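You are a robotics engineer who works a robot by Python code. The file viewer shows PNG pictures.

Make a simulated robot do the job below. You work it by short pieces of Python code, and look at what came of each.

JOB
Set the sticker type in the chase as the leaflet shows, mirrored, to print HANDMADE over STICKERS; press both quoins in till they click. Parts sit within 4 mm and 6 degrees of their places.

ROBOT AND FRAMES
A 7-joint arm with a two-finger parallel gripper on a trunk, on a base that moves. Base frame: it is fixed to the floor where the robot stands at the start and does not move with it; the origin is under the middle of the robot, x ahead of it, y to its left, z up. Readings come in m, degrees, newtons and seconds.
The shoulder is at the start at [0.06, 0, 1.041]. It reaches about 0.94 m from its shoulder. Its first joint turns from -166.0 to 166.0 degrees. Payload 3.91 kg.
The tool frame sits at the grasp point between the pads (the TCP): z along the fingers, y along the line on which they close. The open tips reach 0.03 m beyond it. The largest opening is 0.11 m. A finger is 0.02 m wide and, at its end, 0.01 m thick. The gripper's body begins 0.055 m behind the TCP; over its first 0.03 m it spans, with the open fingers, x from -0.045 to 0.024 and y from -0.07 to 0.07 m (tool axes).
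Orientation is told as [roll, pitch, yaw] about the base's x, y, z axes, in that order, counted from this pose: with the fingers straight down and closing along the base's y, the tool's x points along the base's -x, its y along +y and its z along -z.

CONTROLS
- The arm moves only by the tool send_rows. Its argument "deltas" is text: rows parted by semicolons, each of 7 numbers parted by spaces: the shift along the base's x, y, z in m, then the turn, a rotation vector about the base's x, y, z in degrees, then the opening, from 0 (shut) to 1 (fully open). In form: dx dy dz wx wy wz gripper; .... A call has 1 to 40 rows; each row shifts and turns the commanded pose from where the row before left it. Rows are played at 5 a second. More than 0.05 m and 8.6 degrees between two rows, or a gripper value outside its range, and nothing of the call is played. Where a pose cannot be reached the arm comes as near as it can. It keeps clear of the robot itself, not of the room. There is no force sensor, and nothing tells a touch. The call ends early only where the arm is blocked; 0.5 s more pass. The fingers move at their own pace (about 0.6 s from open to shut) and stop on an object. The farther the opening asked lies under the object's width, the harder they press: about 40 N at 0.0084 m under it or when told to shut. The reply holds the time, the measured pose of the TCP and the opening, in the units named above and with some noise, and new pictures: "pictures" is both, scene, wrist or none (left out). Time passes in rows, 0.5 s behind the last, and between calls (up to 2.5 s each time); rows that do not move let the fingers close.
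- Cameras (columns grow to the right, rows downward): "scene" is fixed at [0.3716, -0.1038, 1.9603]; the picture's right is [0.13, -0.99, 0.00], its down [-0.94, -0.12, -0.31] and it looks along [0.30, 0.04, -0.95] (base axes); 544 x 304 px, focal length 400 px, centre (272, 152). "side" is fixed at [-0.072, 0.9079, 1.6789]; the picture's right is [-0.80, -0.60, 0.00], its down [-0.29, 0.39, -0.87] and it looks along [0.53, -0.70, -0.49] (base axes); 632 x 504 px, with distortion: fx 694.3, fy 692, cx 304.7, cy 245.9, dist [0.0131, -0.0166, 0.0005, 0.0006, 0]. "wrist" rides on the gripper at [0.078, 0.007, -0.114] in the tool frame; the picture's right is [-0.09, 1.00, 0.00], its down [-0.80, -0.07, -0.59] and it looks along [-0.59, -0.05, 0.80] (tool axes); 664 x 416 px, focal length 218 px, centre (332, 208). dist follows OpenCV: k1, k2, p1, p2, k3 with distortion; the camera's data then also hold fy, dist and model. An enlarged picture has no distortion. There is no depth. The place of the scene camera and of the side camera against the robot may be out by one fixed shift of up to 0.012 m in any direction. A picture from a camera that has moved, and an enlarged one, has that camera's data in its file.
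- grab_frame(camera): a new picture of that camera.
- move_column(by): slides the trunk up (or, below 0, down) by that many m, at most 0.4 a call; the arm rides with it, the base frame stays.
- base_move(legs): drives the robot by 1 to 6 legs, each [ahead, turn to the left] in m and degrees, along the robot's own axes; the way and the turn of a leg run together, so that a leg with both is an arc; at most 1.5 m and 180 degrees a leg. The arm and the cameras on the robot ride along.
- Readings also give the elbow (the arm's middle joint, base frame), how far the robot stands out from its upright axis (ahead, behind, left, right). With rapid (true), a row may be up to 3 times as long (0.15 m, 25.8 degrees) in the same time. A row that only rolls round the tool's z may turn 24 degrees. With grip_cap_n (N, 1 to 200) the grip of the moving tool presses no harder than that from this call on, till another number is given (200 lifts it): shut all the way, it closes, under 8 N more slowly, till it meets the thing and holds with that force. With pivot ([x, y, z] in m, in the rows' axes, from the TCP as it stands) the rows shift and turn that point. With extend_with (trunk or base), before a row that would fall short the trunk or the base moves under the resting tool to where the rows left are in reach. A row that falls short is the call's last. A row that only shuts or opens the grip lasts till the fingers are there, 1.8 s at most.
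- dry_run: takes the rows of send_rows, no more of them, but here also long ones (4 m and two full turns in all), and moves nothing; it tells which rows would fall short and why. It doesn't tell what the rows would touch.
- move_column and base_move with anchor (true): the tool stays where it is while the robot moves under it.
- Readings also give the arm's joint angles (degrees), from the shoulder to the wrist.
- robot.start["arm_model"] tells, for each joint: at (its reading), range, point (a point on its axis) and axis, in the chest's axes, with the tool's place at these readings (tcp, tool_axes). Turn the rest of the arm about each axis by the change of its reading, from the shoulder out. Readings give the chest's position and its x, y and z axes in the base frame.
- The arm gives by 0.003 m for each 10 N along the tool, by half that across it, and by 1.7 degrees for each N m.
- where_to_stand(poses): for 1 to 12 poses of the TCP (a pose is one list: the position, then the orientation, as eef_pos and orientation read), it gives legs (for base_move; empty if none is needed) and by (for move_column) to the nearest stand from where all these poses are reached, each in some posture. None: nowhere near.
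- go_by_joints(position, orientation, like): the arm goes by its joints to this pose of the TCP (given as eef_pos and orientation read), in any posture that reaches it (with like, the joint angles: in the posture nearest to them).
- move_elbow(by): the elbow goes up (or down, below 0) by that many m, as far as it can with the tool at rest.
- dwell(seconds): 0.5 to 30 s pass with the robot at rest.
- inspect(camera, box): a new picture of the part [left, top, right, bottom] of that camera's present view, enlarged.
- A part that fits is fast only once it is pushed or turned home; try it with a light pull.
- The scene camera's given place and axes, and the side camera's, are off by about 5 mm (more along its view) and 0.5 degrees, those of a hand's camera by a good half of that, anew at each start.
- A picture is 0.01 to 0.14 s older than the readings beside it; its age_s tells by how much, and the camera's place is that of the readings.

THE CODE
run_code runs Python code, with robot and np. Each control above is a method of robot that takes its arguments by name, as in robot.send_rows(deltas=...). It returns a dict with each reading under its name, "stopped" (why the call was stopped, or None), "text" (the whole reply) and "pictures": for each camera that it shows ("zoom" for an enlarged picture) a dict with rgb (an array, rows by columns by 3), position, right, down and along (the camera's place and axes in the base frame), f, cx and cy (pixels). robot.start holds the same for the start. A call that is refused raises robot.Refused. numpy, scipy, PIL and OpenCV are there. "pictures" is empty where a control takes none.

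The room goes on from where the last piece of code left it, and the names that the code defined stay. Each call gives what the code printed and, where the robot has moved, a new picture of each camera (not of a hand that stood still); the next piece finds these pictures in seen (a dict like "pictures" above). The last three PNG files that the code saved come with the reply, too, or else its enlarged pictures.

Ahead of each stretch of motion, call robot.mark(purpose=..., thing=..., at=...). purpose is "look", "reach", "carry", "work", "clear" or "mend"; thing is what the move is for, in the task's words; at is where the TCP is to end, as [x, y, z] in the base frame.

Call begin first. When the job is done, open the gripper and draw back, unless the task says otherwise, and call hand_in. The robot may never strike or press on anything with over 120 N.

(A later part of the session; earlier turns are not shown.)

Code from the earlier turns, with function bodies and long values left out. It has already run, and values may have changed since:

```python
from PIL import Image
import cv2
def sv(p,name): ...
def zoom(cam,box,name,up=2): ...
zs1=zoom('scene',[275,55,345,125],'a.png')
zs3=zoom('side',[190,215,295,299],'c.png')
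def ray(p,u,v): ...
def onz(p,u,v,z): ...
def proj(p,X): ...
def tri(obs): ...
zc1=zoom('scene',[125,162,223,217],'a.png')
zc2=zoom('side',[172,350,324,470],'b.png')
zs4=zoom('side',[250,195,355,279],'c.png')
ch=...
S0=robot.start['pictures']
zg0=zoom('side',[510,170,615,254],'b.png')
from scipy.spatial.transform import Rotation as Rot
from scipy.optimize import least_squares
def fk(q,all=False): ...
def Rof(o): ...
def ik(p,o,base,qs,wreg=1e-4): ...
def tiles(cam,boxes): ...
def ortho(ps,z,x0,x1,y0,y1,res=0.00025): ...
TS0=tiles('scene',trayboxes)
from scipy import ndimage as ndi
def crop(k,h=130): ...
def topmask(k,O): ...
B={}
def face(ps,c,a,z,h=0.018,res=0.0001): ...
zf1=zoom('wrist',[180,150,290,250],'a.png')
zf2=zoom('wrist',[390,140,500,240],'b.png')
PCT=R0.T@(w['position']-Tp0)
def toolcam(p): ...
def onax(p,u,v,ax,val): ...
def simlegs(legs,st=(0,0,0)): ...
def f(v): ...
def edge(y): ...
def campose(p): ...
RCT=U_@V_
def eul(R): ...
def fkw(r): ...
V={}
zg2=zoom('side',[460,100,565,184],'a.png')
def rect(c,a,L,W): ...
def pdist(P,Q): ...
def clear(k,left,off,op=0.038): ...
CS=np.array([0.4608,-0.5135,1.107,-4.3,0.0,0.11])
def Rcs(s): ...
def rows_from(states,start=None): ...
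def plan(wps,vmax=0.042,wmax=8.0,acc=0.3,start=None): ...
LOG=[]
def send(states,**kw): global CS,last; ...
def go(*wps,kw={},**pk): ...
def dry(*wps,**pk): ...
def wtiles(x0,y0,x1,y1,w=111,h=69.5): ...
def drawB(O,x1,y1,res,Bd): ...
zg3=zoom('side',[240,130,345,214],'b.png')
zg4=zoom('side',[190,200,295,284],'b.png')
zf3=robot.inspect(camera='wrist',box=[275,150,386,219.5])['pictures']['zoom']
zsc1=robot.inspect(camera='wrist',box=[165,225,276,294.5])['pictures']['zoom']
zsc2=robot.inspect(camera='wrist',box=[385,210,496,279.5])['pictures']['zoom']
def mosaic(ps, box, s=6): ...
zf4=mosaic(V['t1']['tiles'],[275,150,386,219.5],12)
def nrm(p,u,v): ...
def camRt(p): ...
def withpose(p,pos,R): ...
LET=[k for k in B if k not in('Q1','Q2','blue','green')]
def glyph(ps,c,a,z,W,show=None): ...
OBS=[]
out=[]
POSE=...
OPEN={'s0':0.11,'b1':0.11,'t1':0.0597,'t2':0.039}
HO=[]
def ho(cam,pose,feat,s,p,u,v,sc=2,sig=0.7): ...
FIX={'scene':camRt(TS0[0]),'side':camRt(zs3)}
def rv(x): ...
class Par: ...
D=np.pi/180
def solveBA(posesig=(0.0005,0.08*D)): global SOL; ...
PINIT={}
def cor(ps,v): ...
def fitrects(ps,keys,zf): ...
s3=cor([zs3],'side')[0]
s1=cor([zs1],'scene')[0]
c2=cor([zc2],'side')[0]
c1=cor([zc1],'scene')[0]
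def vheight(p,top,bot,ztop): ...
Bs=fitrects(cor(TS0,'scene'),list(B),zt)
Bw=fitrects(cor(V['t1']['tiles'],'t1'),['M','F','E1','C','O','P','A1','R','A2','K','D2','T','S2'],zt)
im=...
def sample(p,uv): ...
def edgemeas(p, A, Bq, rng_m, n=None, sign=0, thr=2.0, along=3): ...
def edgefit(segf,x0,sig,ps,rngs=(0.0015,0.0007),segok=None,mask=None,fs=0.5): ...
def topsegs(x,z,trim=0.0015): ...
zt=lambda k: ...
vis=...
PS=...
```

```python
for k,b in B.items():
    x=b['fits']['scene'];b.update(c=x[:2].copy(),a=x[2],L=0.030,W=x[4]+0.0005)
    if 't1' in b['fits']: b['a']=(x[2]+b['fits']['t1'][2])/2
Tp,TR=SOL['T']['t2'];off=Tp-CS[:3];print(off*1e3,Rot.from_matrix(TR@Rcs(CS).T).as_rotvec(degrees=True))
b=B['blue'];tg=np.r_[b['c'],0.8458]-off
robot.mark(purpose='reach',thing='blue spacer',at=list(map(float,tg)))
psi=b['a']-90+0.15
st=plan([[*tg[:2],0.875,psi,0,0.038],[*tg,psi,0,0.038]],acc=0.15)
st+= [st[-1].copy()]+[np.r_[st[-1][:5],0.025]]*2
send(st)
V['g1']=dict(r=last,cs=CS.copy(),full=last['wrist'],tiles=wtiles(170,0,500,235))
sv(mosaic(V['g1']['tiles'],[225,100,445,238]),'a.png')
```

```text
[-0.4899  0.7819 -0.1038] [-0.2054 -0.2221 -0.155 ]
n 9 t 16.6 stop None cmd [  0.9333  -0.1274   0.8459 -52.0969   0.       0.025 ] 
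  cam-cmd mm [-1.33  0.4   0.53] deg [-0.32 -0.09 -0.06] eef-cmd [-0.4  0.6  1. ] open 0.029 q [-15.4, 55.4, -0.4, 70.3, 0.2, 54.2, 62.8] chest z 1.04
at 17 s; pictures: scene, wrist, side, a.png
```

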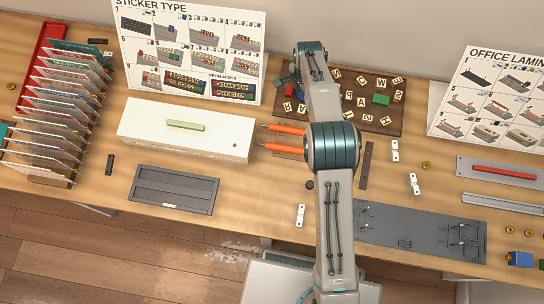

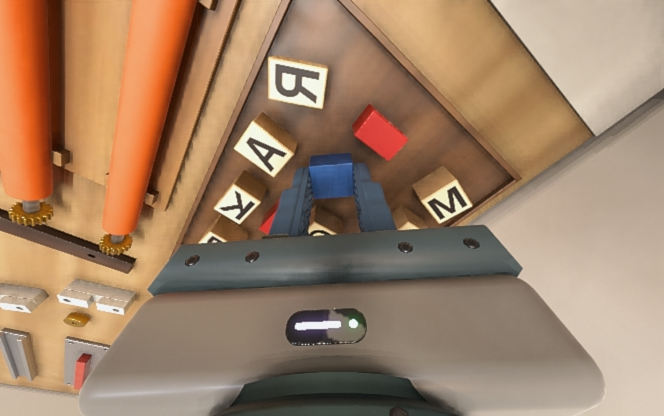

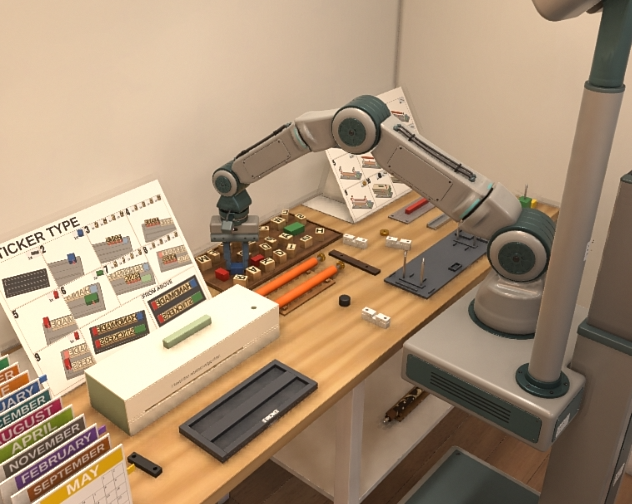

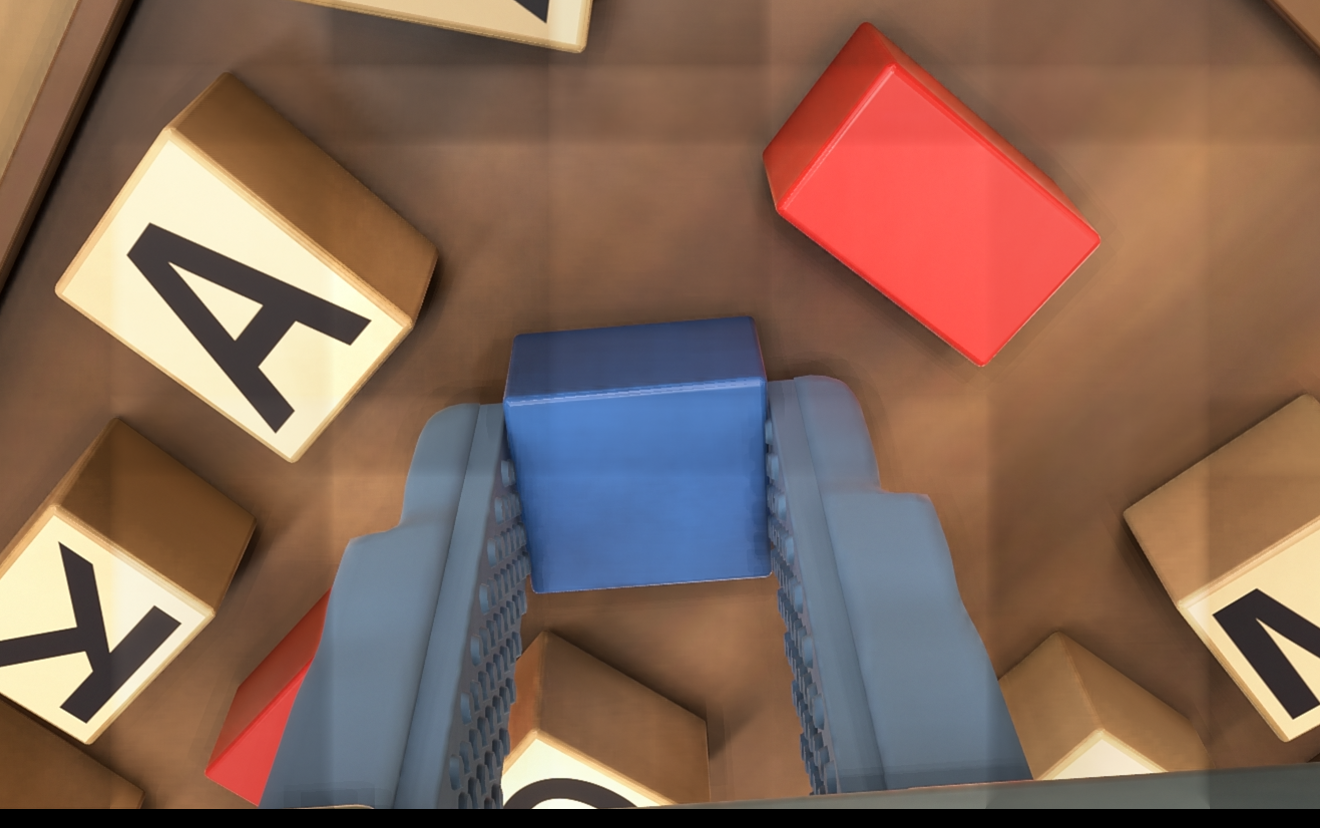

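```python
# chase model: x=[cx,cy,ang,ztop,len,w(ch),div,rail,endrail]
def chframe(x):
    a=np.radians(x[2]);return np.array([x[0],x[1],x[3]]),np.array([np.cos(a),np.sin(a),0]),np.array([-np.sin(a),np.cos(a),0])
def chsegs(x):
    o,u,v=chframe(x);Lh=x[4]/2;d=x[6]/2;w_=x[5];rl=x[7];er=x[8];S=[];tr=0.002
    for uu in (d+w_+rl,d+w_,d,-d,-d-w_,-d-w_-rl): S.append((o+u*uu-v*(Lh-tr),o+u*uu+v*(Lh-tr)))
    for s in (-1,1):
        for sg in (1,-1): S.append((o+v*s*Lh+u*sg*(d+tr),o+v*s*Lh+u*sg*(d+w_-tr)))
        S.append((o+v*s*(Lh+er)+u*(d+w_+rl-tr),o+v*s*(Lh+er)-u*(d+w_+rl-tr)))
    return S
cc=np.mean([SOL['X']['ch'+k] for k in ('BL','BR','FR','FL')],0)
CH=np.array([cc[0],cc[1],-3.15,0.8152,0.221,0.0315,0.0245,0.0105,0.012])
for ps in ([c1],[c2]):
    x,i=edgefit(chsegs,CH,[.002,.002,.5,1e-6,.002,.001,.001,.001,.001],ps,rngs=(0.0009,0.0006));print(x,i['n'],i['mad'])
o,u,v=chframe(CH)
def slot(row,s):  # centre of channel 'row' (+1 far, -1 near) at distance s from the right end
    o,u,v=chframe(CH);return o+u*row*(CH[6]+CH[5])/2+v*(s-CH[4]/2)
t=slot(1,0.0135+0.003);print(t)
robot.mark(purpose='carry',thing='blue spacer',at=[float(t[0]),float(t[1]),0.847])
p0=CS.copy();G=0.025
go([p0[0]-0.002,p0[1],0.885,p0[3],0,G],[0.85,-0.11,0.94,-60,0,G],[0.68,0.0,0.945,-83,0,G],[t[0]+0.004,t[1]-0.006,0.905,-92.5,0,G],[t[0],t[1],0.868,-93.1,0,G])
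V['c1']=dict(r=last,cs=CS.copy(),full=last['wrist'],tiles=wtiles(120,0,560,235))
sv(mosaic(V['c1']['tiles'],[120,0,560,235],3),'a.png')
zg5=zoom('side',[215,290,340,400],'b.png')
```

```text
[ 0.5907  0.2103 -3.1231  0.8152  0.2231  0.0322  0.0237  0.0103  0.0108] 774 0.25471712245063094
[ 0.5909  0.21   -3.1422  0.8152  0.2221  0.0312  0.0248  0.0112  0.0116] 807 0.08489705330973536
[0.6137 0.1146 0.8152]
n 16 t 20.3 stop None cmd [  0.6137   0.1146   0.868  -93.1      0.       0.025 ] 
  cam-cmd mm [ 0.54 -0.52 -2.69] deg [0.12 0.36 0.12] eef-cmd [ 1.2 -0.3 -0.2] open 0.029 q [-57.3, 34.0, -5.0, 110.8, 5.3, 35.4, 137.5] chest z 1.0406
at 20 s; pictures: scene, wrist, side, a.png, b.png
```

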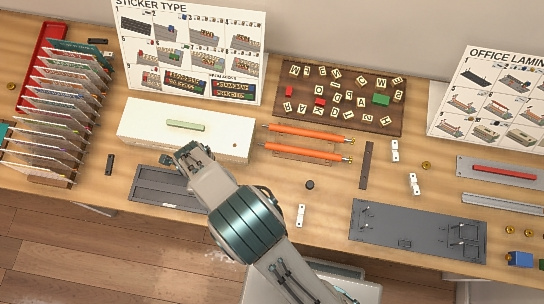

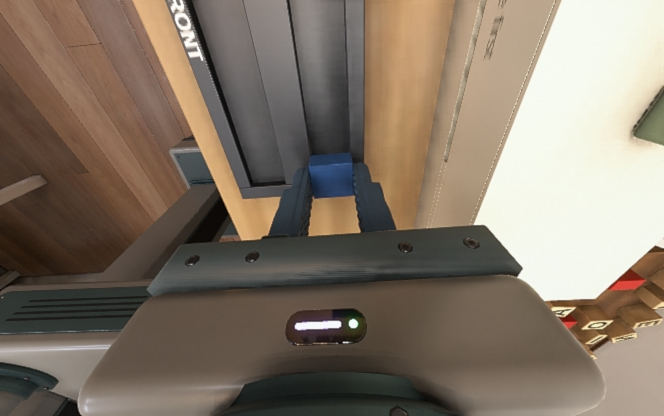

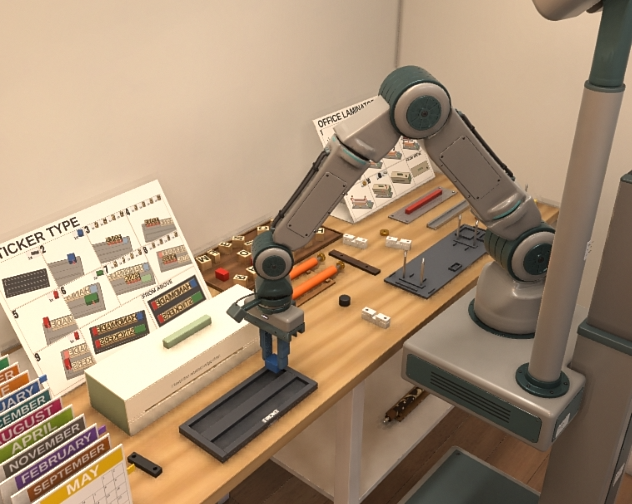

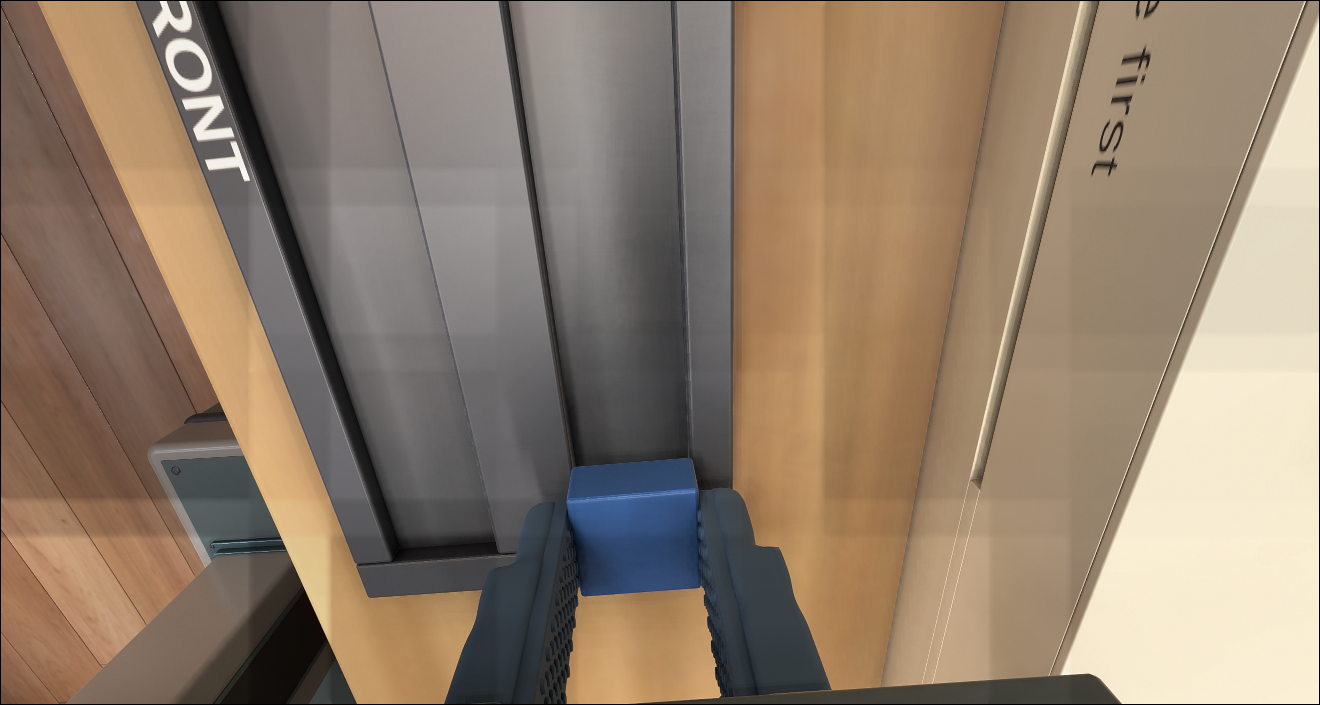

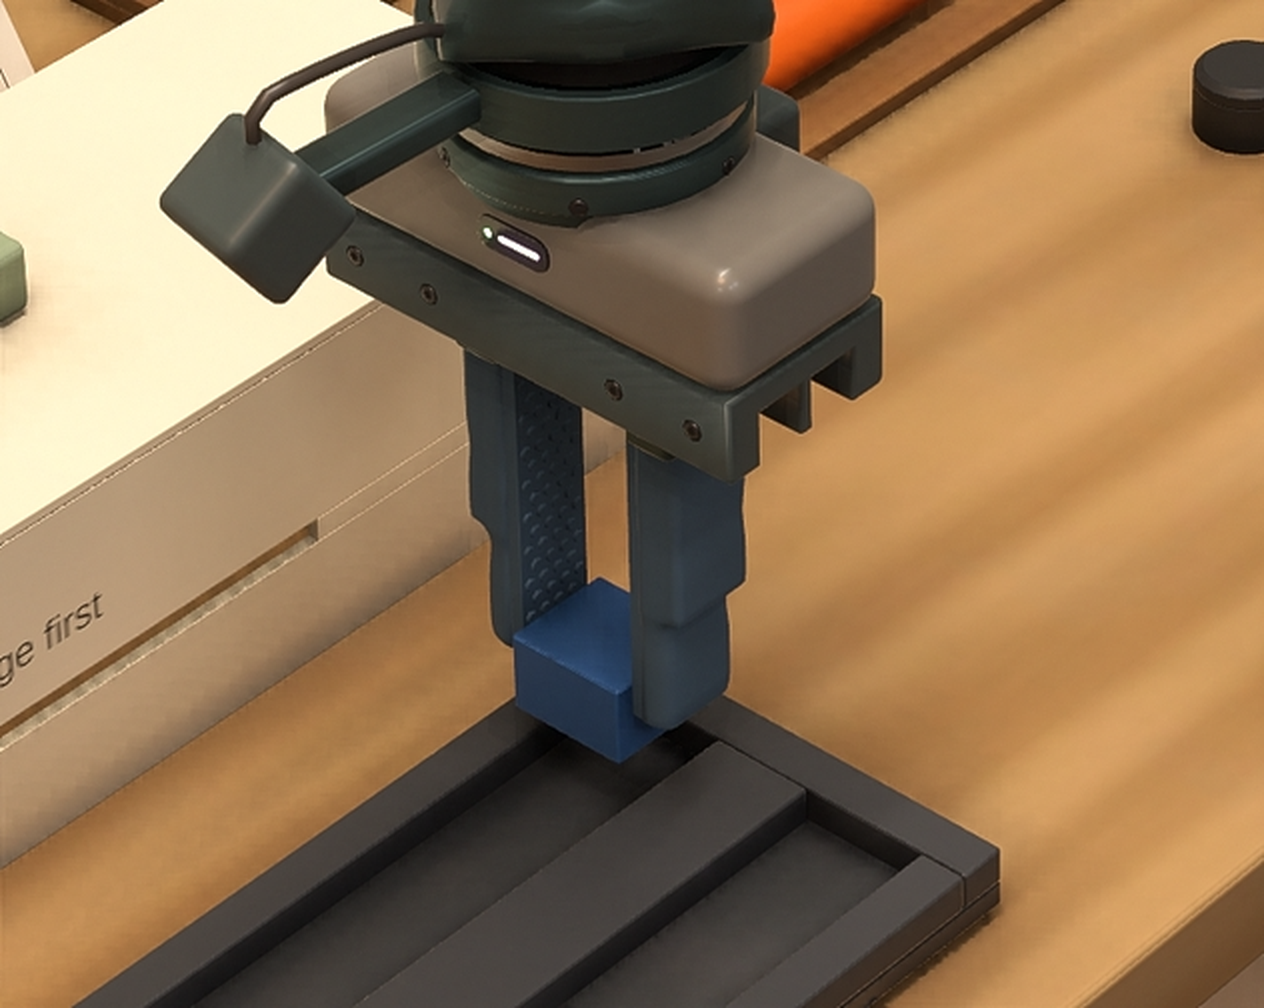

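```python
def wcams(ps,Tp,TR): return [withpose(p,Tp+TR@SOL['Mp'],TR@SOL['MR']) for p in ps]
def overlay(p,segs,col=(0,255,0),im=None):
    im=p['rgb'].copy() if im is None else im
    for s in segs:
        X=np.linspace(s[0],s[1],30);X=X[(X-p['position'])@p['along']>0.02]
        if len(X)>1: cv2.polylines(im,[((proj(p,X)-.5)*16).astype(np.int32)],False,col,1,cv2.LINE_AA,4)
    return im
CH=np.array([0.5908,0.2101,-3.135,0.8152,0.2221,0.0313,0.0247,0.0112,0.0116])
m=mosaic(V['c1']['tiles'],[225,110,380,205],8.5)
m=wcams([m],CS[:3]+[0.0007,-0.0004,-0.0008],Rcs(CS))[0]
sv(m,'a.png');Image.fromarray(overlay(m,chsegs(CH))).save('b.png')
m=mosaic(V['c1']['tiles'],[225,0,380,95],8.5);sv(m,'c.png')
```

```text
at 20 s; pictures: a.png, b.png, c.png
```

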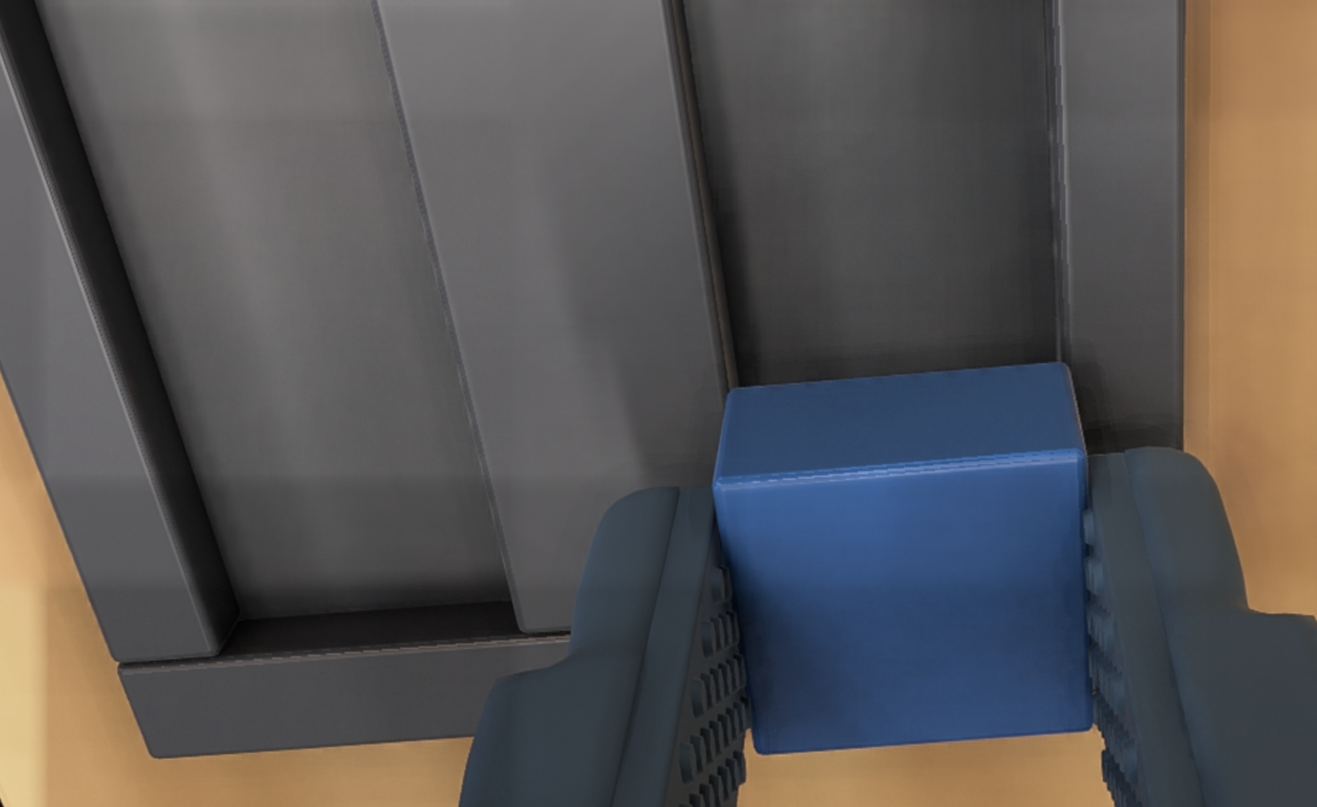

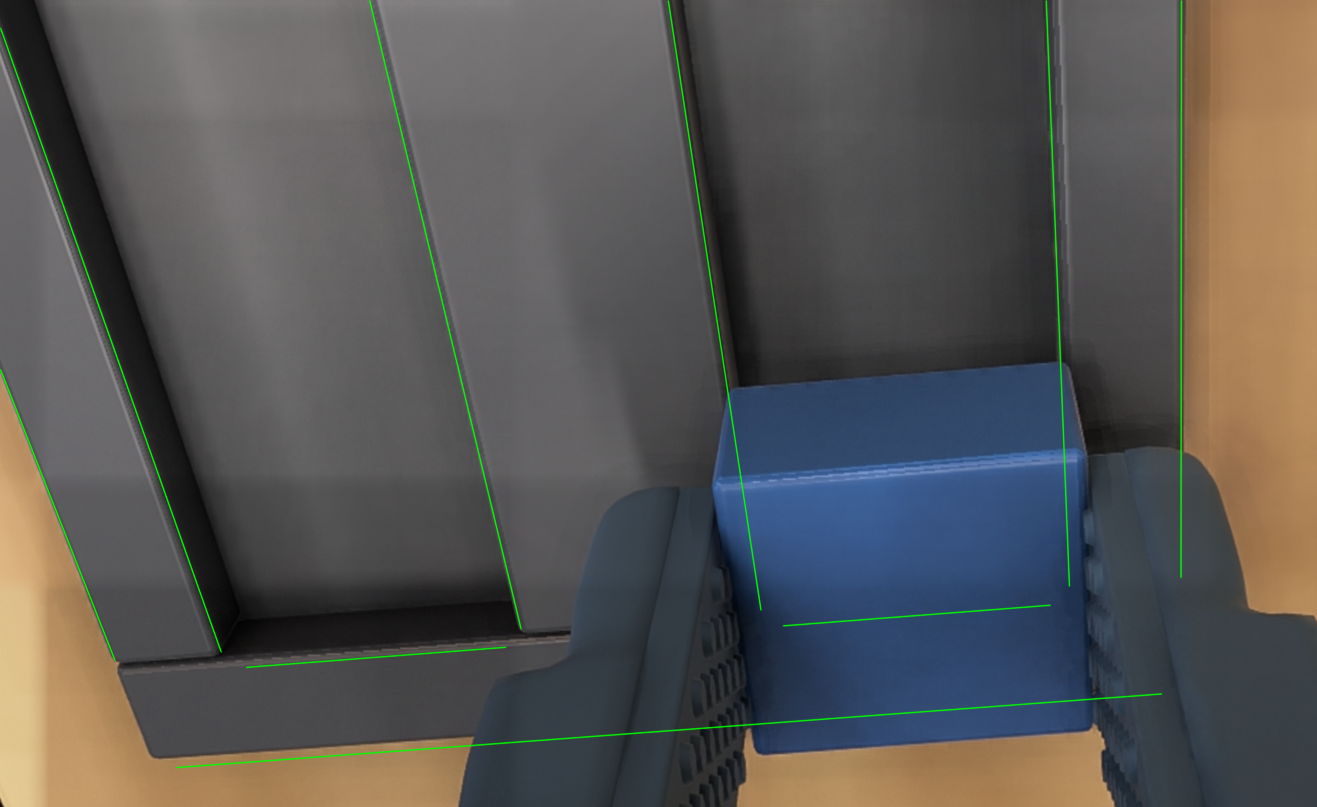

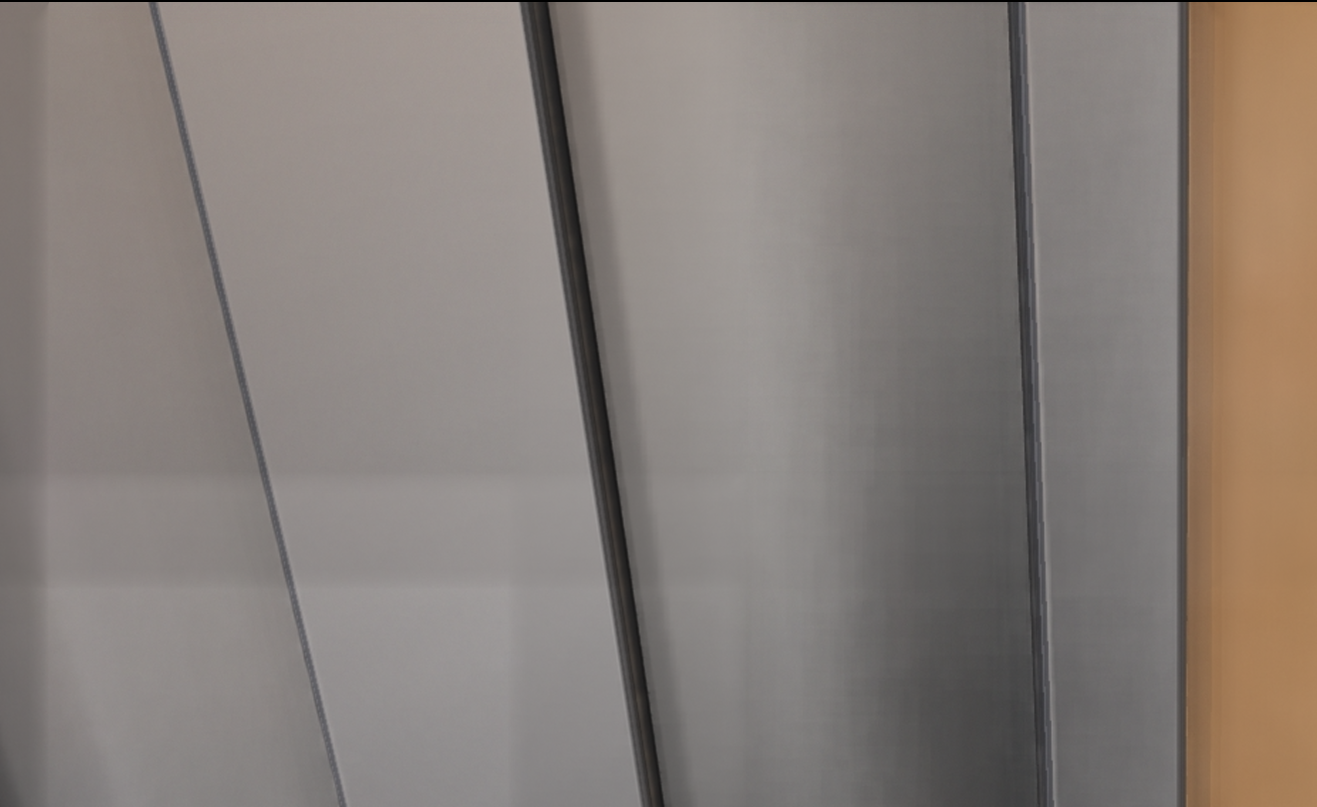

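```python
RR=0.0008
def sil(A,Bq,n1,n2,cam,r=RR):
    A=np.array(A)-r*(n1+n2);Bq=np.array(Bq)-r*(n1+n2);m=np.cross(Bq-A,(A+Bq)/2-cam);m/=np.linalg.norm(m)
    if m@(n1+n2)<0:m=-m
    return (A+r*m,Bq+r*m)
EZ=np.array([0,0,1.])
HW=[0.0548,0.1226]   # outer half width, half length
def chsil(cam,CHx=None,hw=None):
    CHx=CH if CHx is None else CHx;hw=HW if hw is None else hw
    o,u,v=chframe(CHx);S=[];Lh=CHx[4]/2-0.002;cu=(cam-o)@u;cv=(cam-o)@v
    for s in (1,-1):
        S.append(sil(o+s*u*hw[0]-v*Lh,o+s*u*hw[0]+v*Lh,s*u,EZ,cam))
    for s in (1,-1):
        S.append(sil(o+s*v*hw[1]-u*0.052,o+s*v*hw[1]+u*0.052,s*v,EZ,cam))
    return S
def boxpts(c,R,dims): return np.array([c+R@(np.array([i,j,k])*dims/2) for i in(-1,1) for j in(-1,1) for k in(-1,1)])
PLACED=[]
def occl(p,Tp,TR,op,held=None):
    m=np.zeros(p['rgb'].shape[:2],np.uint8)
    bx=[boxpts(Tp+TR@np.array([0,s*(op/2+0.008),-0.0125]),TR,np.array([0.022,0.019,0.087])) for s in(1,-1)]
    bx.append(boxpts(Tp+TR@np.array([0,0,-0.075]),TR,np.array([0.05,0.114,0.042])))
    if held is not None: bx.append(boxpts(Tp+TR@held[0],TR@held[1],held[2]+0.003))
    bx+= [boxpts(c,R,d+0.003) for c,R,d in PLACED]
    for X in bx: cv2.fillConvexPoly(m,cv2.convexHull(np.clip(proj(p,X),-2e4,2e4).astype(np.int32)),1)
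    return m
def posefit(ps,Tp0,TR0,segf,op,held=None,psig=(0.002,0.15),rngs=(0.0025,0.0008,0.0005),extra=None):
    x=np.zeros(6 if extra is None else 6+len(extra[0]));sig=np.array([psig[0]]*3+[psig[1]*D]*3+([] if extra is None else list(extra[1])))
    pose=lambda x:(Tp0+x[:3],rv(x[3:6])@TR0)
    sf=(lambda cam,x:segf(cam)) if extra is None else (lambda cam,x:segf(cam,np.array(extra[0])+x[6:]))
    for p in ps: sample(p,np.zeros((1,1,2)))
    for rg in rngs:
        cs=wcams(ps,*pose(x));S=sf(cs[0]['position'],x);M=[]
        for p in cs:
            oc=occl(p,*pose(x),op,held)
            for i,sg in enumerate(S):
                m=edgemeas(p,sg[0],sg[1],rg,thr=6)
                if m is None or not len(m[0]): continue
                t,uv,nn=m;kk=oc[uv[:,1].astype(int),uv[:,0].astype(int)]==0
                if kk.any(): M.append((p,i,t[kk],uv[kk],nn))
        def f(y):
            xx=y*sig;Tp,TR=pose(xx);cp,cR=Tp+TR@SOL['Mp'],TR@SOL['MR'];S=sf(cp,xx);r=[y]
            for p,i,t,uv,nn in M:
                X=(S[i][0]+t[:,None]*(S[i][1]-S[i][0])-cp)@cR
                r.append(((X[:,:2]/X[:,2:]*p['f']+[p['cx'],p['cy']]-uv)@nn)/1.0)
            return np.concatenate(r)
        r=least_squares(f,x/sig,loss='cauchy',f_scale=1.5);x=r.x*sig
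    e=r.fun[len(x):];idx=np.concatenate([[i]*len(t) for p,i,t,uv,nn in M])
    info={int(i):(int((idx==i).sum()),round(float(np.median(e[idx==i])),2),round(float(np.median(abs(e[idx==i]))),2)) for i in np.unique(idx)}
    return (*pose(x),x,info)
def inchase(X):
    o,u,v=chframe(CH);d=np.asarray(X)-o;return np.array([d@u,d@v+CH[4]/2,d[2]])
held0=(np.array([0,0,0.031]),np.eye(3),np.array([0.027,0.03,0.02]))
# outer size of the chase from the two fixed cameras
for p in (c1,c2):
    def sg(x):
        S=chsil(p['position'],np.r_[x[:3],CH[3:]],x[3:5]);return S
    x,i=edgefit(sg,[*CH[:3],*HW],[.001,.001,.3,.001,.001],[p],rngs=(0.0008,0.0005));print(x,i['mad'])
Tp,TR,x,info=posefit(V['c1']['tiles'],CS[:3],Rcs(CS),chsil,0.029,held0)
print((x[:3]*1e3).round(2),(x[3:]/D).round(2),info,inchase(Tp+TR@[0,0,0.04])*1e3)
cs=wcams(V['c1']['tiles'],Tp,TR);o,u,v=chframe(CH)
import matplotlib; matplotlib.use('Agg'); import matplotlib.pyplot as plt
fig,ax=plt.subplots(2,1,figsize=(14,9))
for z,a_ in ((0.8152,ax[0]),(0.8072,ax[1])):
    im=face(cs,(o-v*0.05)[:2],CH[2],z,0.06,0.00005*2);pr=im[:,500:700].mean(1).mean(1);uu=60-np.arange(len(pr))*0.1
    a_.plot(uu,pr);a_.set_xticks(np.arange(-60,61,5));a_.grid()
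    g=abs(np.gradient(ndi.gaussian_filter1d(pr,0.7)));pk=[i for i in range(1,len(g)-1) if g[i]>2.5 and g[i]>=g[i-1] and g[i]>g[i+1]];print(z,[round(uu[i],1) for i in pk])
plt.savefig('a.png');print(inchase(cs[0]['position']))
```

```text
[ 0.5913  0.2106 -3.1092  0.0546  0.1224] 0.06486201483331107
[ 0.5914  0.2094 -3.1046  0.0546  0.1225] 0.058140365624502324
[ 0.42 -1.88 -2.15] [ 0.08 -0.    0.16] {0: (52, -0.03, 0.13), 1: (100, 0.0, 0.04), 3: (13, -0.06, 0.1)} [28.617  15.1031 10.6533]
Traceback (most recent call last):
  File "code32", line 62, in <module>
    import matplotlib; matplotlib.use('Agg'); import matplotlib.pyplot as plt
    ^^^^^^^^^^^^^^^^^
ModuleNotFoundError: No module named 'matplotlib'
at 20 s; pictures: none, as the robot has not moved
```

```python
cs=wcams(V['c1']['tiles'],Tp,TR);o,u,v=chframe(CH)
for z in (0.8152,0.8072):
    im=face(cs,(o-v*0.05)[:2],CH[2],z,0.06,0.0001);pr=im[:,500:700].mean(1).mean(1);uu=60-np.arange(len(pr))*0.1
    g=np.gradient(ndi.gaussian_filter1d(pr,0.7));ga=abs(g);pk=[i for i in range(1,len(g)-1) if ga[i]>2 and ga[i]>=ga[i-1] and ga[i]>ga[i+1]];print(z,[(round(float(uu[i]),1),int(g[i])) for i in pk])
print(inchase(cs[0]['position']))
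# side view of hand at c1
POSE['c1']=(CS[:3]+[0.0007,-0.0004,-0.001],campose(V['c1']['full'])[1]);OPEN['c1']=0.029
for (f_,s),(u_,v_) in zip([('so',1),('si',1),('si',-1),('so',-1)],[(355,256),(429,294),(614,390),(692,430)]): ho('side','c1',f_,s,zg5,u_,v_,sig=0.6)
m=mosaic(V['c1']['tiles'],[225,110,380,205],8.5)
for k,(u_,v_) in {'chFR':(150,759),'chc2FR':(217,657),'chc2BR':(519,634)}.items(): OBS.append(('c1',k,nrm(m,u_,v_),2.5/m['f']))
# the F R O N T letters as shared points
def frontpts(ps,z=0.8154):
    im=face(ps,(o-u*0.049)[:2],CH[2],z,0.025,0.0001).astype(float);mm=im[...,2]>170;lab,n=ndi.label(mm);out=[]
    for i in range(1,n+1):
        ii,jj=np.nonzero(lab==i)
        if 800<len(ii)<9000 and abs(ii.mean()-250)<40: out.append((len(ii),o-u*0.049+[0,0,z-CH[3]]+(0.025-ii.mean()*1e-4)*u+(0.025-jj.mean()*1e-4)*v))
    return out,im
ims=[]
for nm,ps in (('scene',[c1]),('side',[c2]),('c1',cs)):
    out,im=frontpts(ps);ims.append(im[170:330].astype(np.uint8));print(nm,[(n,(inchase(X)[:2]*1e3).round(2)) for n,X in out])
Image.fromarray(np.vstack(ims)).save('a.png')
solveBA((0.0008,0.1*D))
```

```text
0.8152 [(56.7, -3), (54.7, -14), (54.0, 11), (44.5, 7), (44.2, -16), (43.7, -10), (43.2, -3), (42.9, 4), (14.0, -3), (13.4, -13), (12.8, 5), (12.5, -4), (12.2, 7), (11.6, 15), (-11.4, 2), (-11.7, -14), (-12.3, 5), (-39.2, -4), (-39.8, -11), (-43.2, 6), (-43.6, 12), (-44.1, 23), (-44.4, -13), (-54.1, -10), (-54.5, 24)]
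0.8072 [(57.8, -3), (55.7, -14), (55.0, 11), (45.0, 7), (44.7, -16), (44.2, -10), (43.6, -3), (43.4, 5), (13.0, -2), (12.4, -14), (11.7, 5), (11.4, -4), (11.1, 7), (10.5, 16), (-13.6, 2), (-14.0, -13), (-14.5, 5), (-42.8, -4), (-43.4, -11), (-46.9, 6), (-47.4, 12), (-47.9, 21), (-48.2, -12), (-58.4, -10), (-58.8, 24)]
[0.0343 0.0917 0.1639]
scene [(3588, array([-48.89, 111.25])), (2570, array([-48.28, 127.21])), (3796, array([-48.71, 119.56])), (3795, array([-48.93, 103.14])), (2263, array([-47.95,  95.95]))]
side [(3374, array([-48.56, 110.68])), (2432, array([-47.96, 126.69])), (3579, array([-48.36, 119.  ])), (3655, array([-48.58, 102.56])), (2140, array([-47.66,  95.37]))]
c1 [(3054, array([-49.01, 111.1 ])), (1727, array([-48.73, 117.67])), (3222, array([-49.01, 103.11])), (1926, array([-47.97,  95.85]))]
mount [-1.08 -1.75  1.24 -0.19  0.2  -0.07] +- [0.23 0.06 0.29 0.02 0.07 0.03]
scene [  3.25   1.83 -11.61  -0.02  -0.01   0.04] +- [1.75 2.01 1.63 0.09 0.09 0.06]
side [ 3.65  2.72 -6.47 -0.01 -0.06  0.5 ] +- [1.47 1.57 1.17 0.03 0.03 0.05]
s0 [-0.53 -0.13  0.04  0.    0.   -0.01] +- [0.59 0.75 0.52 0.08 0.09 0.08]
b1 [-0.04  0.12 -0.13  0.01  0.02 -0.02] +- [0.55 0.75 0.5  0.08 0.09 0.09]
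t1 [ 0.56  0.42  0.23 -0.05 -0.03  0.04] +- [0.47 0.5  0.43 0.06 0.05 0.05]
t2 [-0.18  0.44  0.52  0.02 -0.02 -0.06] +- [0.54 0.53 0.47 0.06 0.06 0.06]
c1 [ 0.15 -0.98 -0.6   0.07 -0.06 -0.01] +- [0.5  0.66 0.51 0.09 0.09 0.09]
zg [0.829] [0.0005] zc [0.8157] [0.0006] hand [ 0.0234 -0.0641  0.046   0.0252  0.001   0.0044  0.0098  0.03    0.0099] op [np.float64(0.02), np.float64(-0.0), np.float64(0.07), np.float64(-0.34), np.float64(-0.0)]
{np.str_('scene'): 0.31, np.str_('t1'): 0.32, np.str_('t2'): 0.35, np.str_('side'): 0.34, np.str_('c1'): 0.28, np.str_('Hw'): 0.63, np.str_('Hside'): 0.35}
at 20 s; pictures: a.png
```

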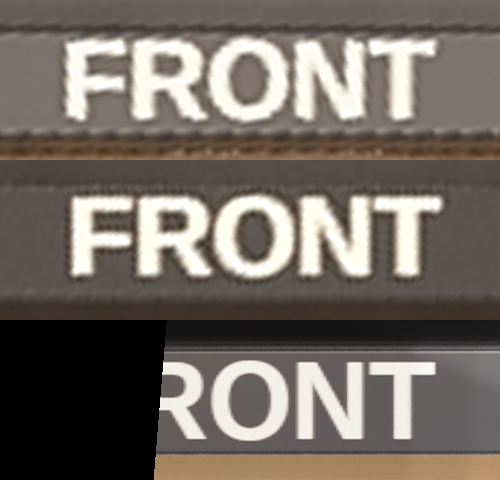

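```python
c2=cor([zc2],'side')[0];c1=cor([zc1],'scene')[0];CH[3]=0.8157;xs=[]
for p in (c1,c2):
    x,i=edgefit(lambda x:chsil(p['position'],np.r_[x[:3],CH[3:]],x[3:5]),[*CH[:3],*HW],[.001,.001,.3,.001,.001],[p],rngs=(0.0008,0.0005));print(x,i['mad']);xs.append(x)
x=np.mean(xs,0);CH[:3]=x[:3];HW=[0.0547,0.1225];CH[5]=0.031;CH[6]=0.025;CH[4]=0.222
def heldsegs(x,dims,cam):
    # x: centre(3) in tool frame, rotvec(3), W ; edges seen from the wrist camera
    R=rv(x[3:6]);c=x[:3];W,L,H=x[6],dims[1],dims[2];ex,ey,ez=R.T;tr=0.002
    P=lambda i,j,k:c+ex*i+ey*j+ez*k
    S=[sil(P(W/2,-L/2+tr,H/2),P(W/2,L/2-tr,H/2),ex,ez,cam),   # bottom edge of the near face
       sil(P(-W/2,-L/2+tr,-H/2),P(-W/2,L/2-tr,-H/2),-ex,-ez,cam)]  # far top edge
    for s in(1,-1):
        S.append(sil(P(W/2,s*L/2,H/2-0.001),P(W/2,s*L/2,-H/2+0.002),ex,s*ey,cam))
    for s in(1,-1):
        S.append(sil(P(W/2-0.001,s*L/2,-H/2),P(-W/2+0.001,s*L/2,-H/2),s*ey,-ez,cam))
    q=0.0003
    S.append((P(W/2-q,-L/2+tr,-H/2+q),P(W/2-q,L/2-tr,-H/2+q)))
    return S
def fitheld(ps,held,sig=None,show=None):
    cs=wcams(ps,np.zeros(3),np.eye(3));cam=cs[0]['position']
    x0=np.r_[held[0],Rot.from_matrix(held[1]).as_rotvec(),held[2][0]]
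    x,i=edgefit(lambda x:heldsegs(x,held[2],cam),x0,sig or [.002,.0005,.0003,.3*D,.5*D,.3*D,.0003],cs,rngs=(0.002,0.0008,0.0005),fs=1.0)
    if show:
        m=wcams([mosaic(ps,[285,135,385,215],10)],np.zeros(3),np.eye(3))[0];Image.fromarray(overlay(m,heldsegs(x,held[2],cam))).save(show)
    print('held',(x[:3]*1e3).round(2),(x[3:6]/D).round(2),'W %.2f'%(x[6]*1e3),'mad %.2f'%i['mad'])
    return (x[:3],rv(x[3:6]),np.array([x[6],*held[2][1:]]))
held=fitheld(V['c1']['tiles'],(np.array([0,0,0.031]),np.eye(3),np.array([0.027,0.03,0.019])),show='a.png')
def where(ps,held,op=0.029):
    Tp,TR,x,info=posefit(ps,CS[:3]+OFFC,Rcs(CS),chsil,op,held)
    bc=Tp+TR@held[0];bR=TR@held[1];ax=bR[:,2] if abs(bR[2,2])>0.7 else None
    bot=inchase(bc+ax*held[2][2]/2);o,u,v=chframe(CH)
    ey=bR[:,1];yaw=np.degrees(np.arctan((ey@v)/(ey@u))) if abs(ey@u)>.7 else np.degrees(np.arctan(-(ey@u)/(ey@v)))
    print('tcp-cmd',((Tp-CS[:3])*1e3).round(2),(x[3:]/D).round(2),info,'\n  block bottom u,s,z',(bot*1e3).round(2),'yaw %.2f'%yaw,'tilt u,v %.2f %.2f'%(np.degrees(-ax@u),np.degrees(-ax@v)))
    return Tp,TR,bot,yaw
OFFC=np.array([0.0006,-0.0015,-0.0017])
Tp,TR,bot,yaw=where(V['c1']['tiles'],held)
```

```text
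[ 0.5912  0.2115 -3.123   0.0546  0.1225] 0.07212900478571091
[ 0.5912  0.2104 -3.1281  0.0546  0.1225] 0.054773019478074364
held [ 0.61 -0.02 31.57] [0.16 0.23 0.28] W 26.75 mad 0.33
tcp-cmd [ 0.77 -1.18 -2.07] [0.03 0.01 0.17] {0: (51, -0.02, 0.12), 1: (99, 0.0, 0.04), 3: (14, -0.05, 0.08)} 
  block bottom u,s,z [28.5  15.53  9.17] yaw -0.08 tilt u,v 0.17 -0.26
at 20 s; pictures: a.png
```

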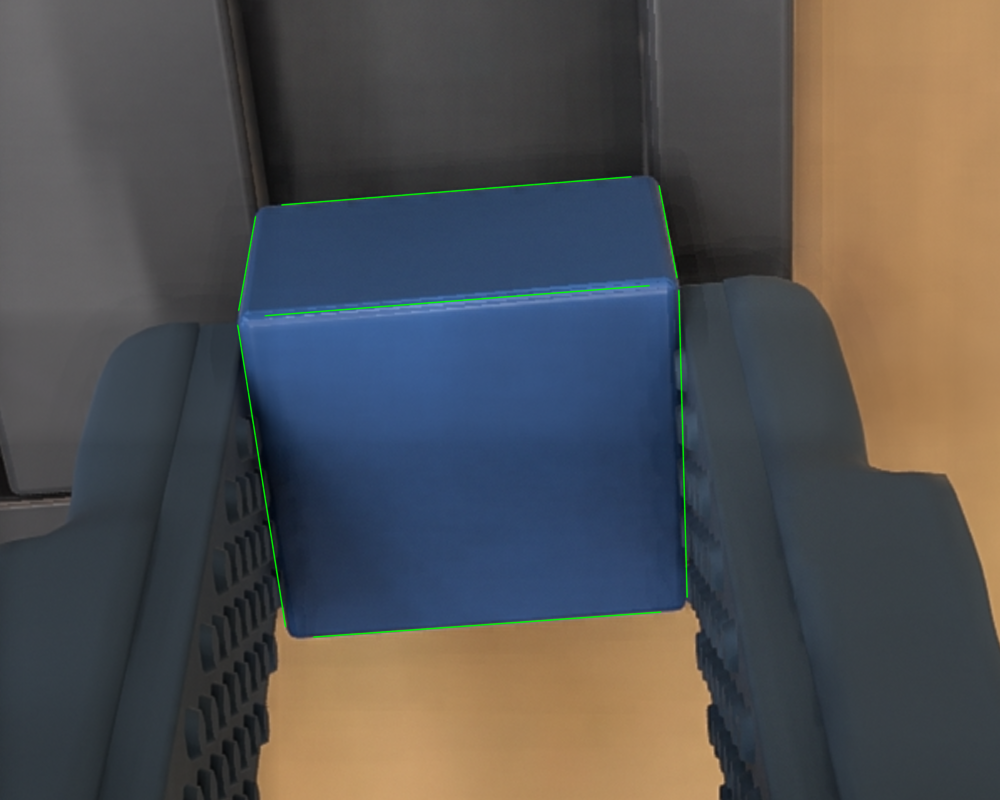

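```python
def rel(du=0,ds=0,dz=0,dyaw=0,op=None,base=None):
    o,u,v=chframe(CH);s=(CS if base is None else base).copy();s[:3]+=(u*du+v*ds+EZ*dz)*1e-3;s[3]+=dyaw
    if op is not None:s[5]=op
    return s
def chview(): return wtiles(150,0,480,235)
send([rel(-0.4,0,-4),rel(-0.5,0,-7)])
ps=chview();Tp,TR,bot,yaw=where(ps,held)
```

```text
n 2 t 21.1 stop None cmd [  0.6132   0.1146   0.861  -93.1      0.       0.025 ] 
  cam-cmd mm [ 1.62  0.65 -0.51] deg [0.12 0.21 0.1 ] eef-cmd [1.8 0.8 1. ] open 0.029 q [-57.3, 34.7, -4.9, 110.7, 5.5, 34.8, 137.4] chest z 1.0405
tcp-cmd [ 1.46  0.03 -0.33] [0.05 0.02 0.2 ] {0: (46, 0.01, 0.14), 1: (89, -0.0, 0.03), 3: (20, 0.04, 0.08)} 
  block bottom u,s,z [28.61 16.78  3.9 ] yaw -0.06 tilt u,v 0.18 -0.28
at 21 s; pictures: scene, wrist, side, 177_zoom.png, 178_zoom.png, 179_zoom.png
```

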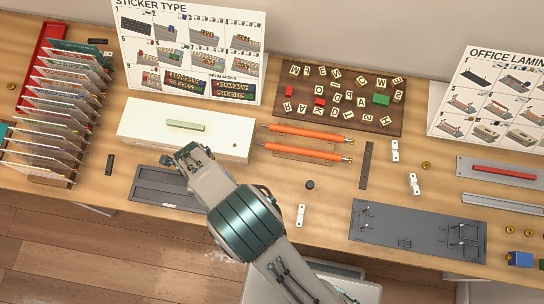

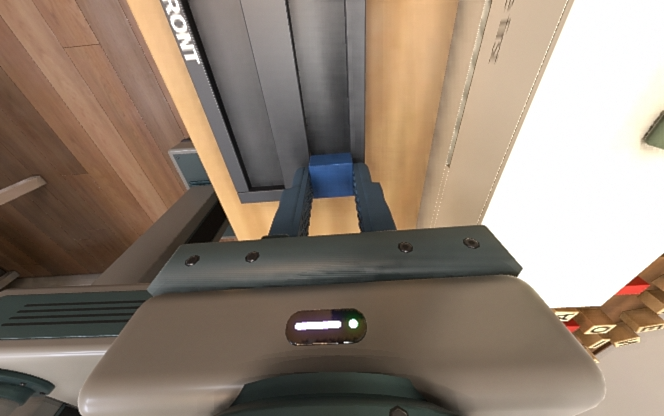

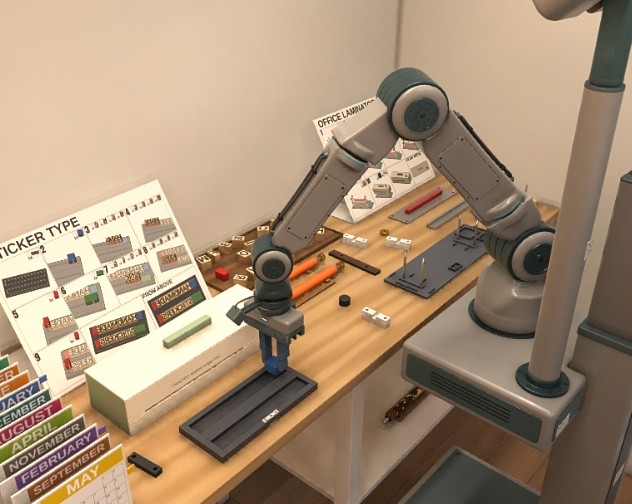

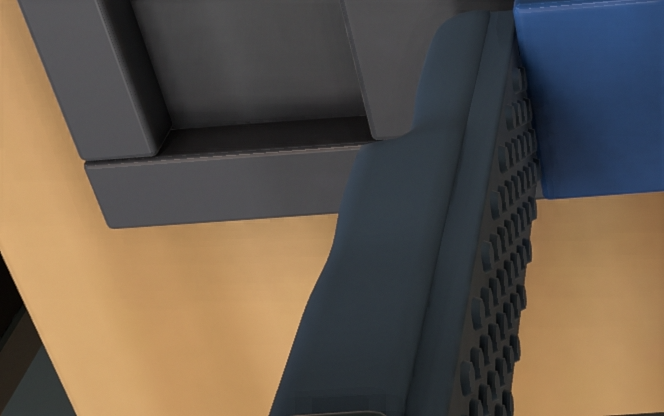

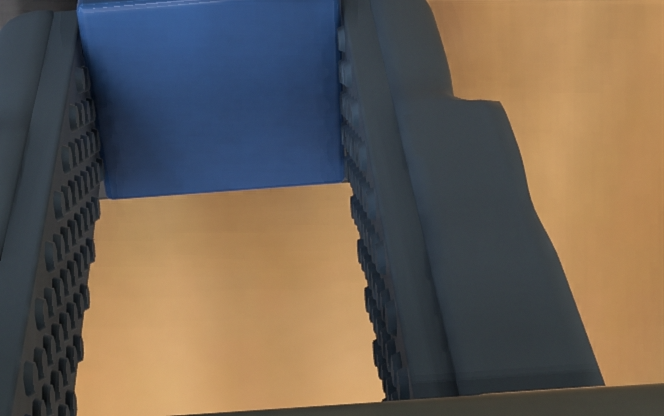

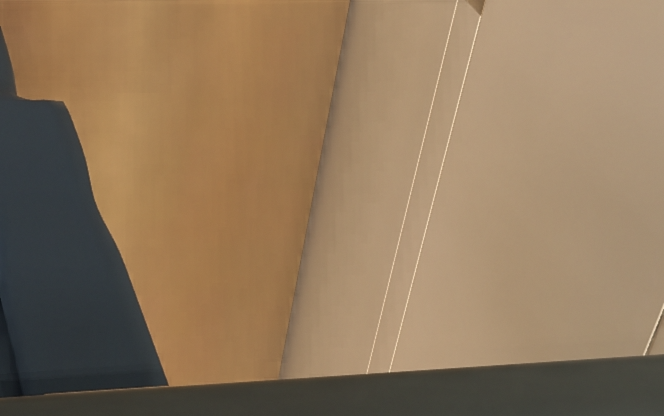

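```python
def blank(): Image.new('RGB',(8,8)).save('z.png')
s=rel(-0.6,0,-2);send([s,s,s,s])
OFFC=Tp-LOG[-2][0][:3]
ps=chview();Tp,TR,bot,yaw=where(ps,held);blank()
```

```text
n 4 t 21.9 stop None cmd [  0.6126   0.1146   0.859  -93.1      0.       0.025 ] 
  cam-cmd mm [-0.01 -0.01 -0.55] deg [0.16 0.29 0.13] eef-cmd [ 1.7 -0.9 -0. ] open 0.029 q [-57.4, 34.9, -4.9, 110.9, 5.5, 34.4, 137.5] chest z 1.0405
tcp-cmd [ 1.17 -0.06 -0.77] [0.04 0.02 0.2 ] {0: (47, -0.04, 0.15), 1: (89, 0.0, 0.04), 3: (20, -0.04, 0.09)} 
  block bottom u,s,z [27.73 16.67  1.46] yaw -0.05 tilt u,v 0.18 -0.27
at 22 s; pictures: scene, wrist, side, z.png
```

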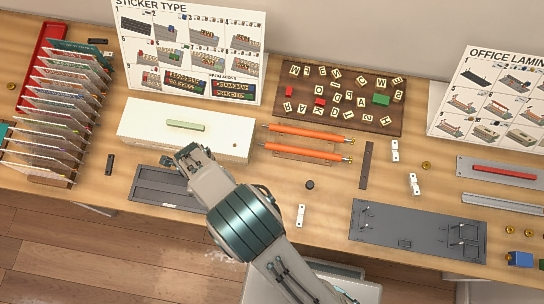

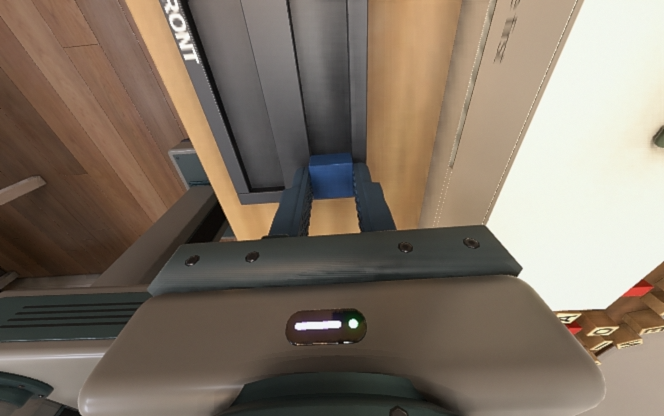

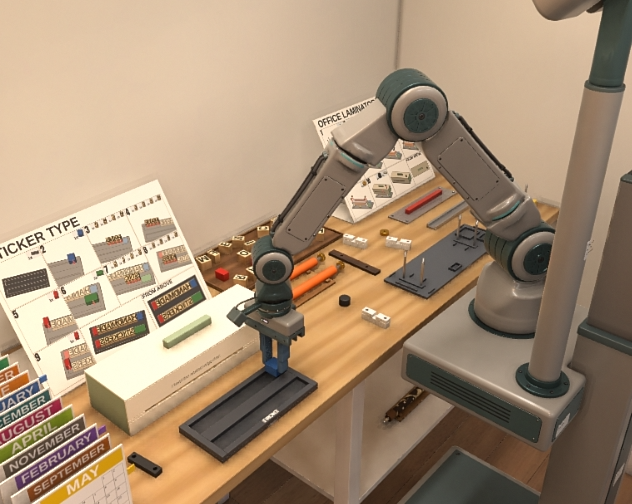

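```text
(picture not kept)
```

```python
send([rel(0.1,0,-2.5),rel(0.15,0,-6),rel(0.2,-0.7,-9),rel(0.2,-2.5,-9.2),rel(0.2,-3.9,-9.3)])
OFFC=Tp-LOG[-2][0][:3]
ps=chview();held2=fitheld(ps,held,show='a.png');Tp,TR,bot,yaw=where(ps,held2)
zoom('side',[235,335,320,403],'b.png');blank()
```

```text
n 5 t 23.3 stop None cmd [  0.6126   0.1107   0.8497 -93.1      0.       0.025 ] 
  cam-cmd mm [0.21 1.69 0.22] deg [0.3  0.14 0.14] eef-cmd [1.8 1.1 1.1] open 0.029 q [-57.3, 35.6, -4.8, 111.6, 5.7, 32.9, 137.2] chest z 1.0405
held [ 0.47 -0.22 31.65] [0.47 0.39 0.97] W 26.83 mad 0.68
tcp-cmd [ 0.61  0.84 -0.  ] [ 0.1  -0.04  0.21] {0: (53, -0.02, 0.14), 1: (73, -0.0, 0.04), 3: (44, -0.02, 0.06)} 
  block bottom u,s,z [27.11 13.57 -7.15] yaw -0.73 tilt u,v 0.43 -0.50
at 23 s; pictures: scene, wrist, side, a.png, b.png, z.png
```

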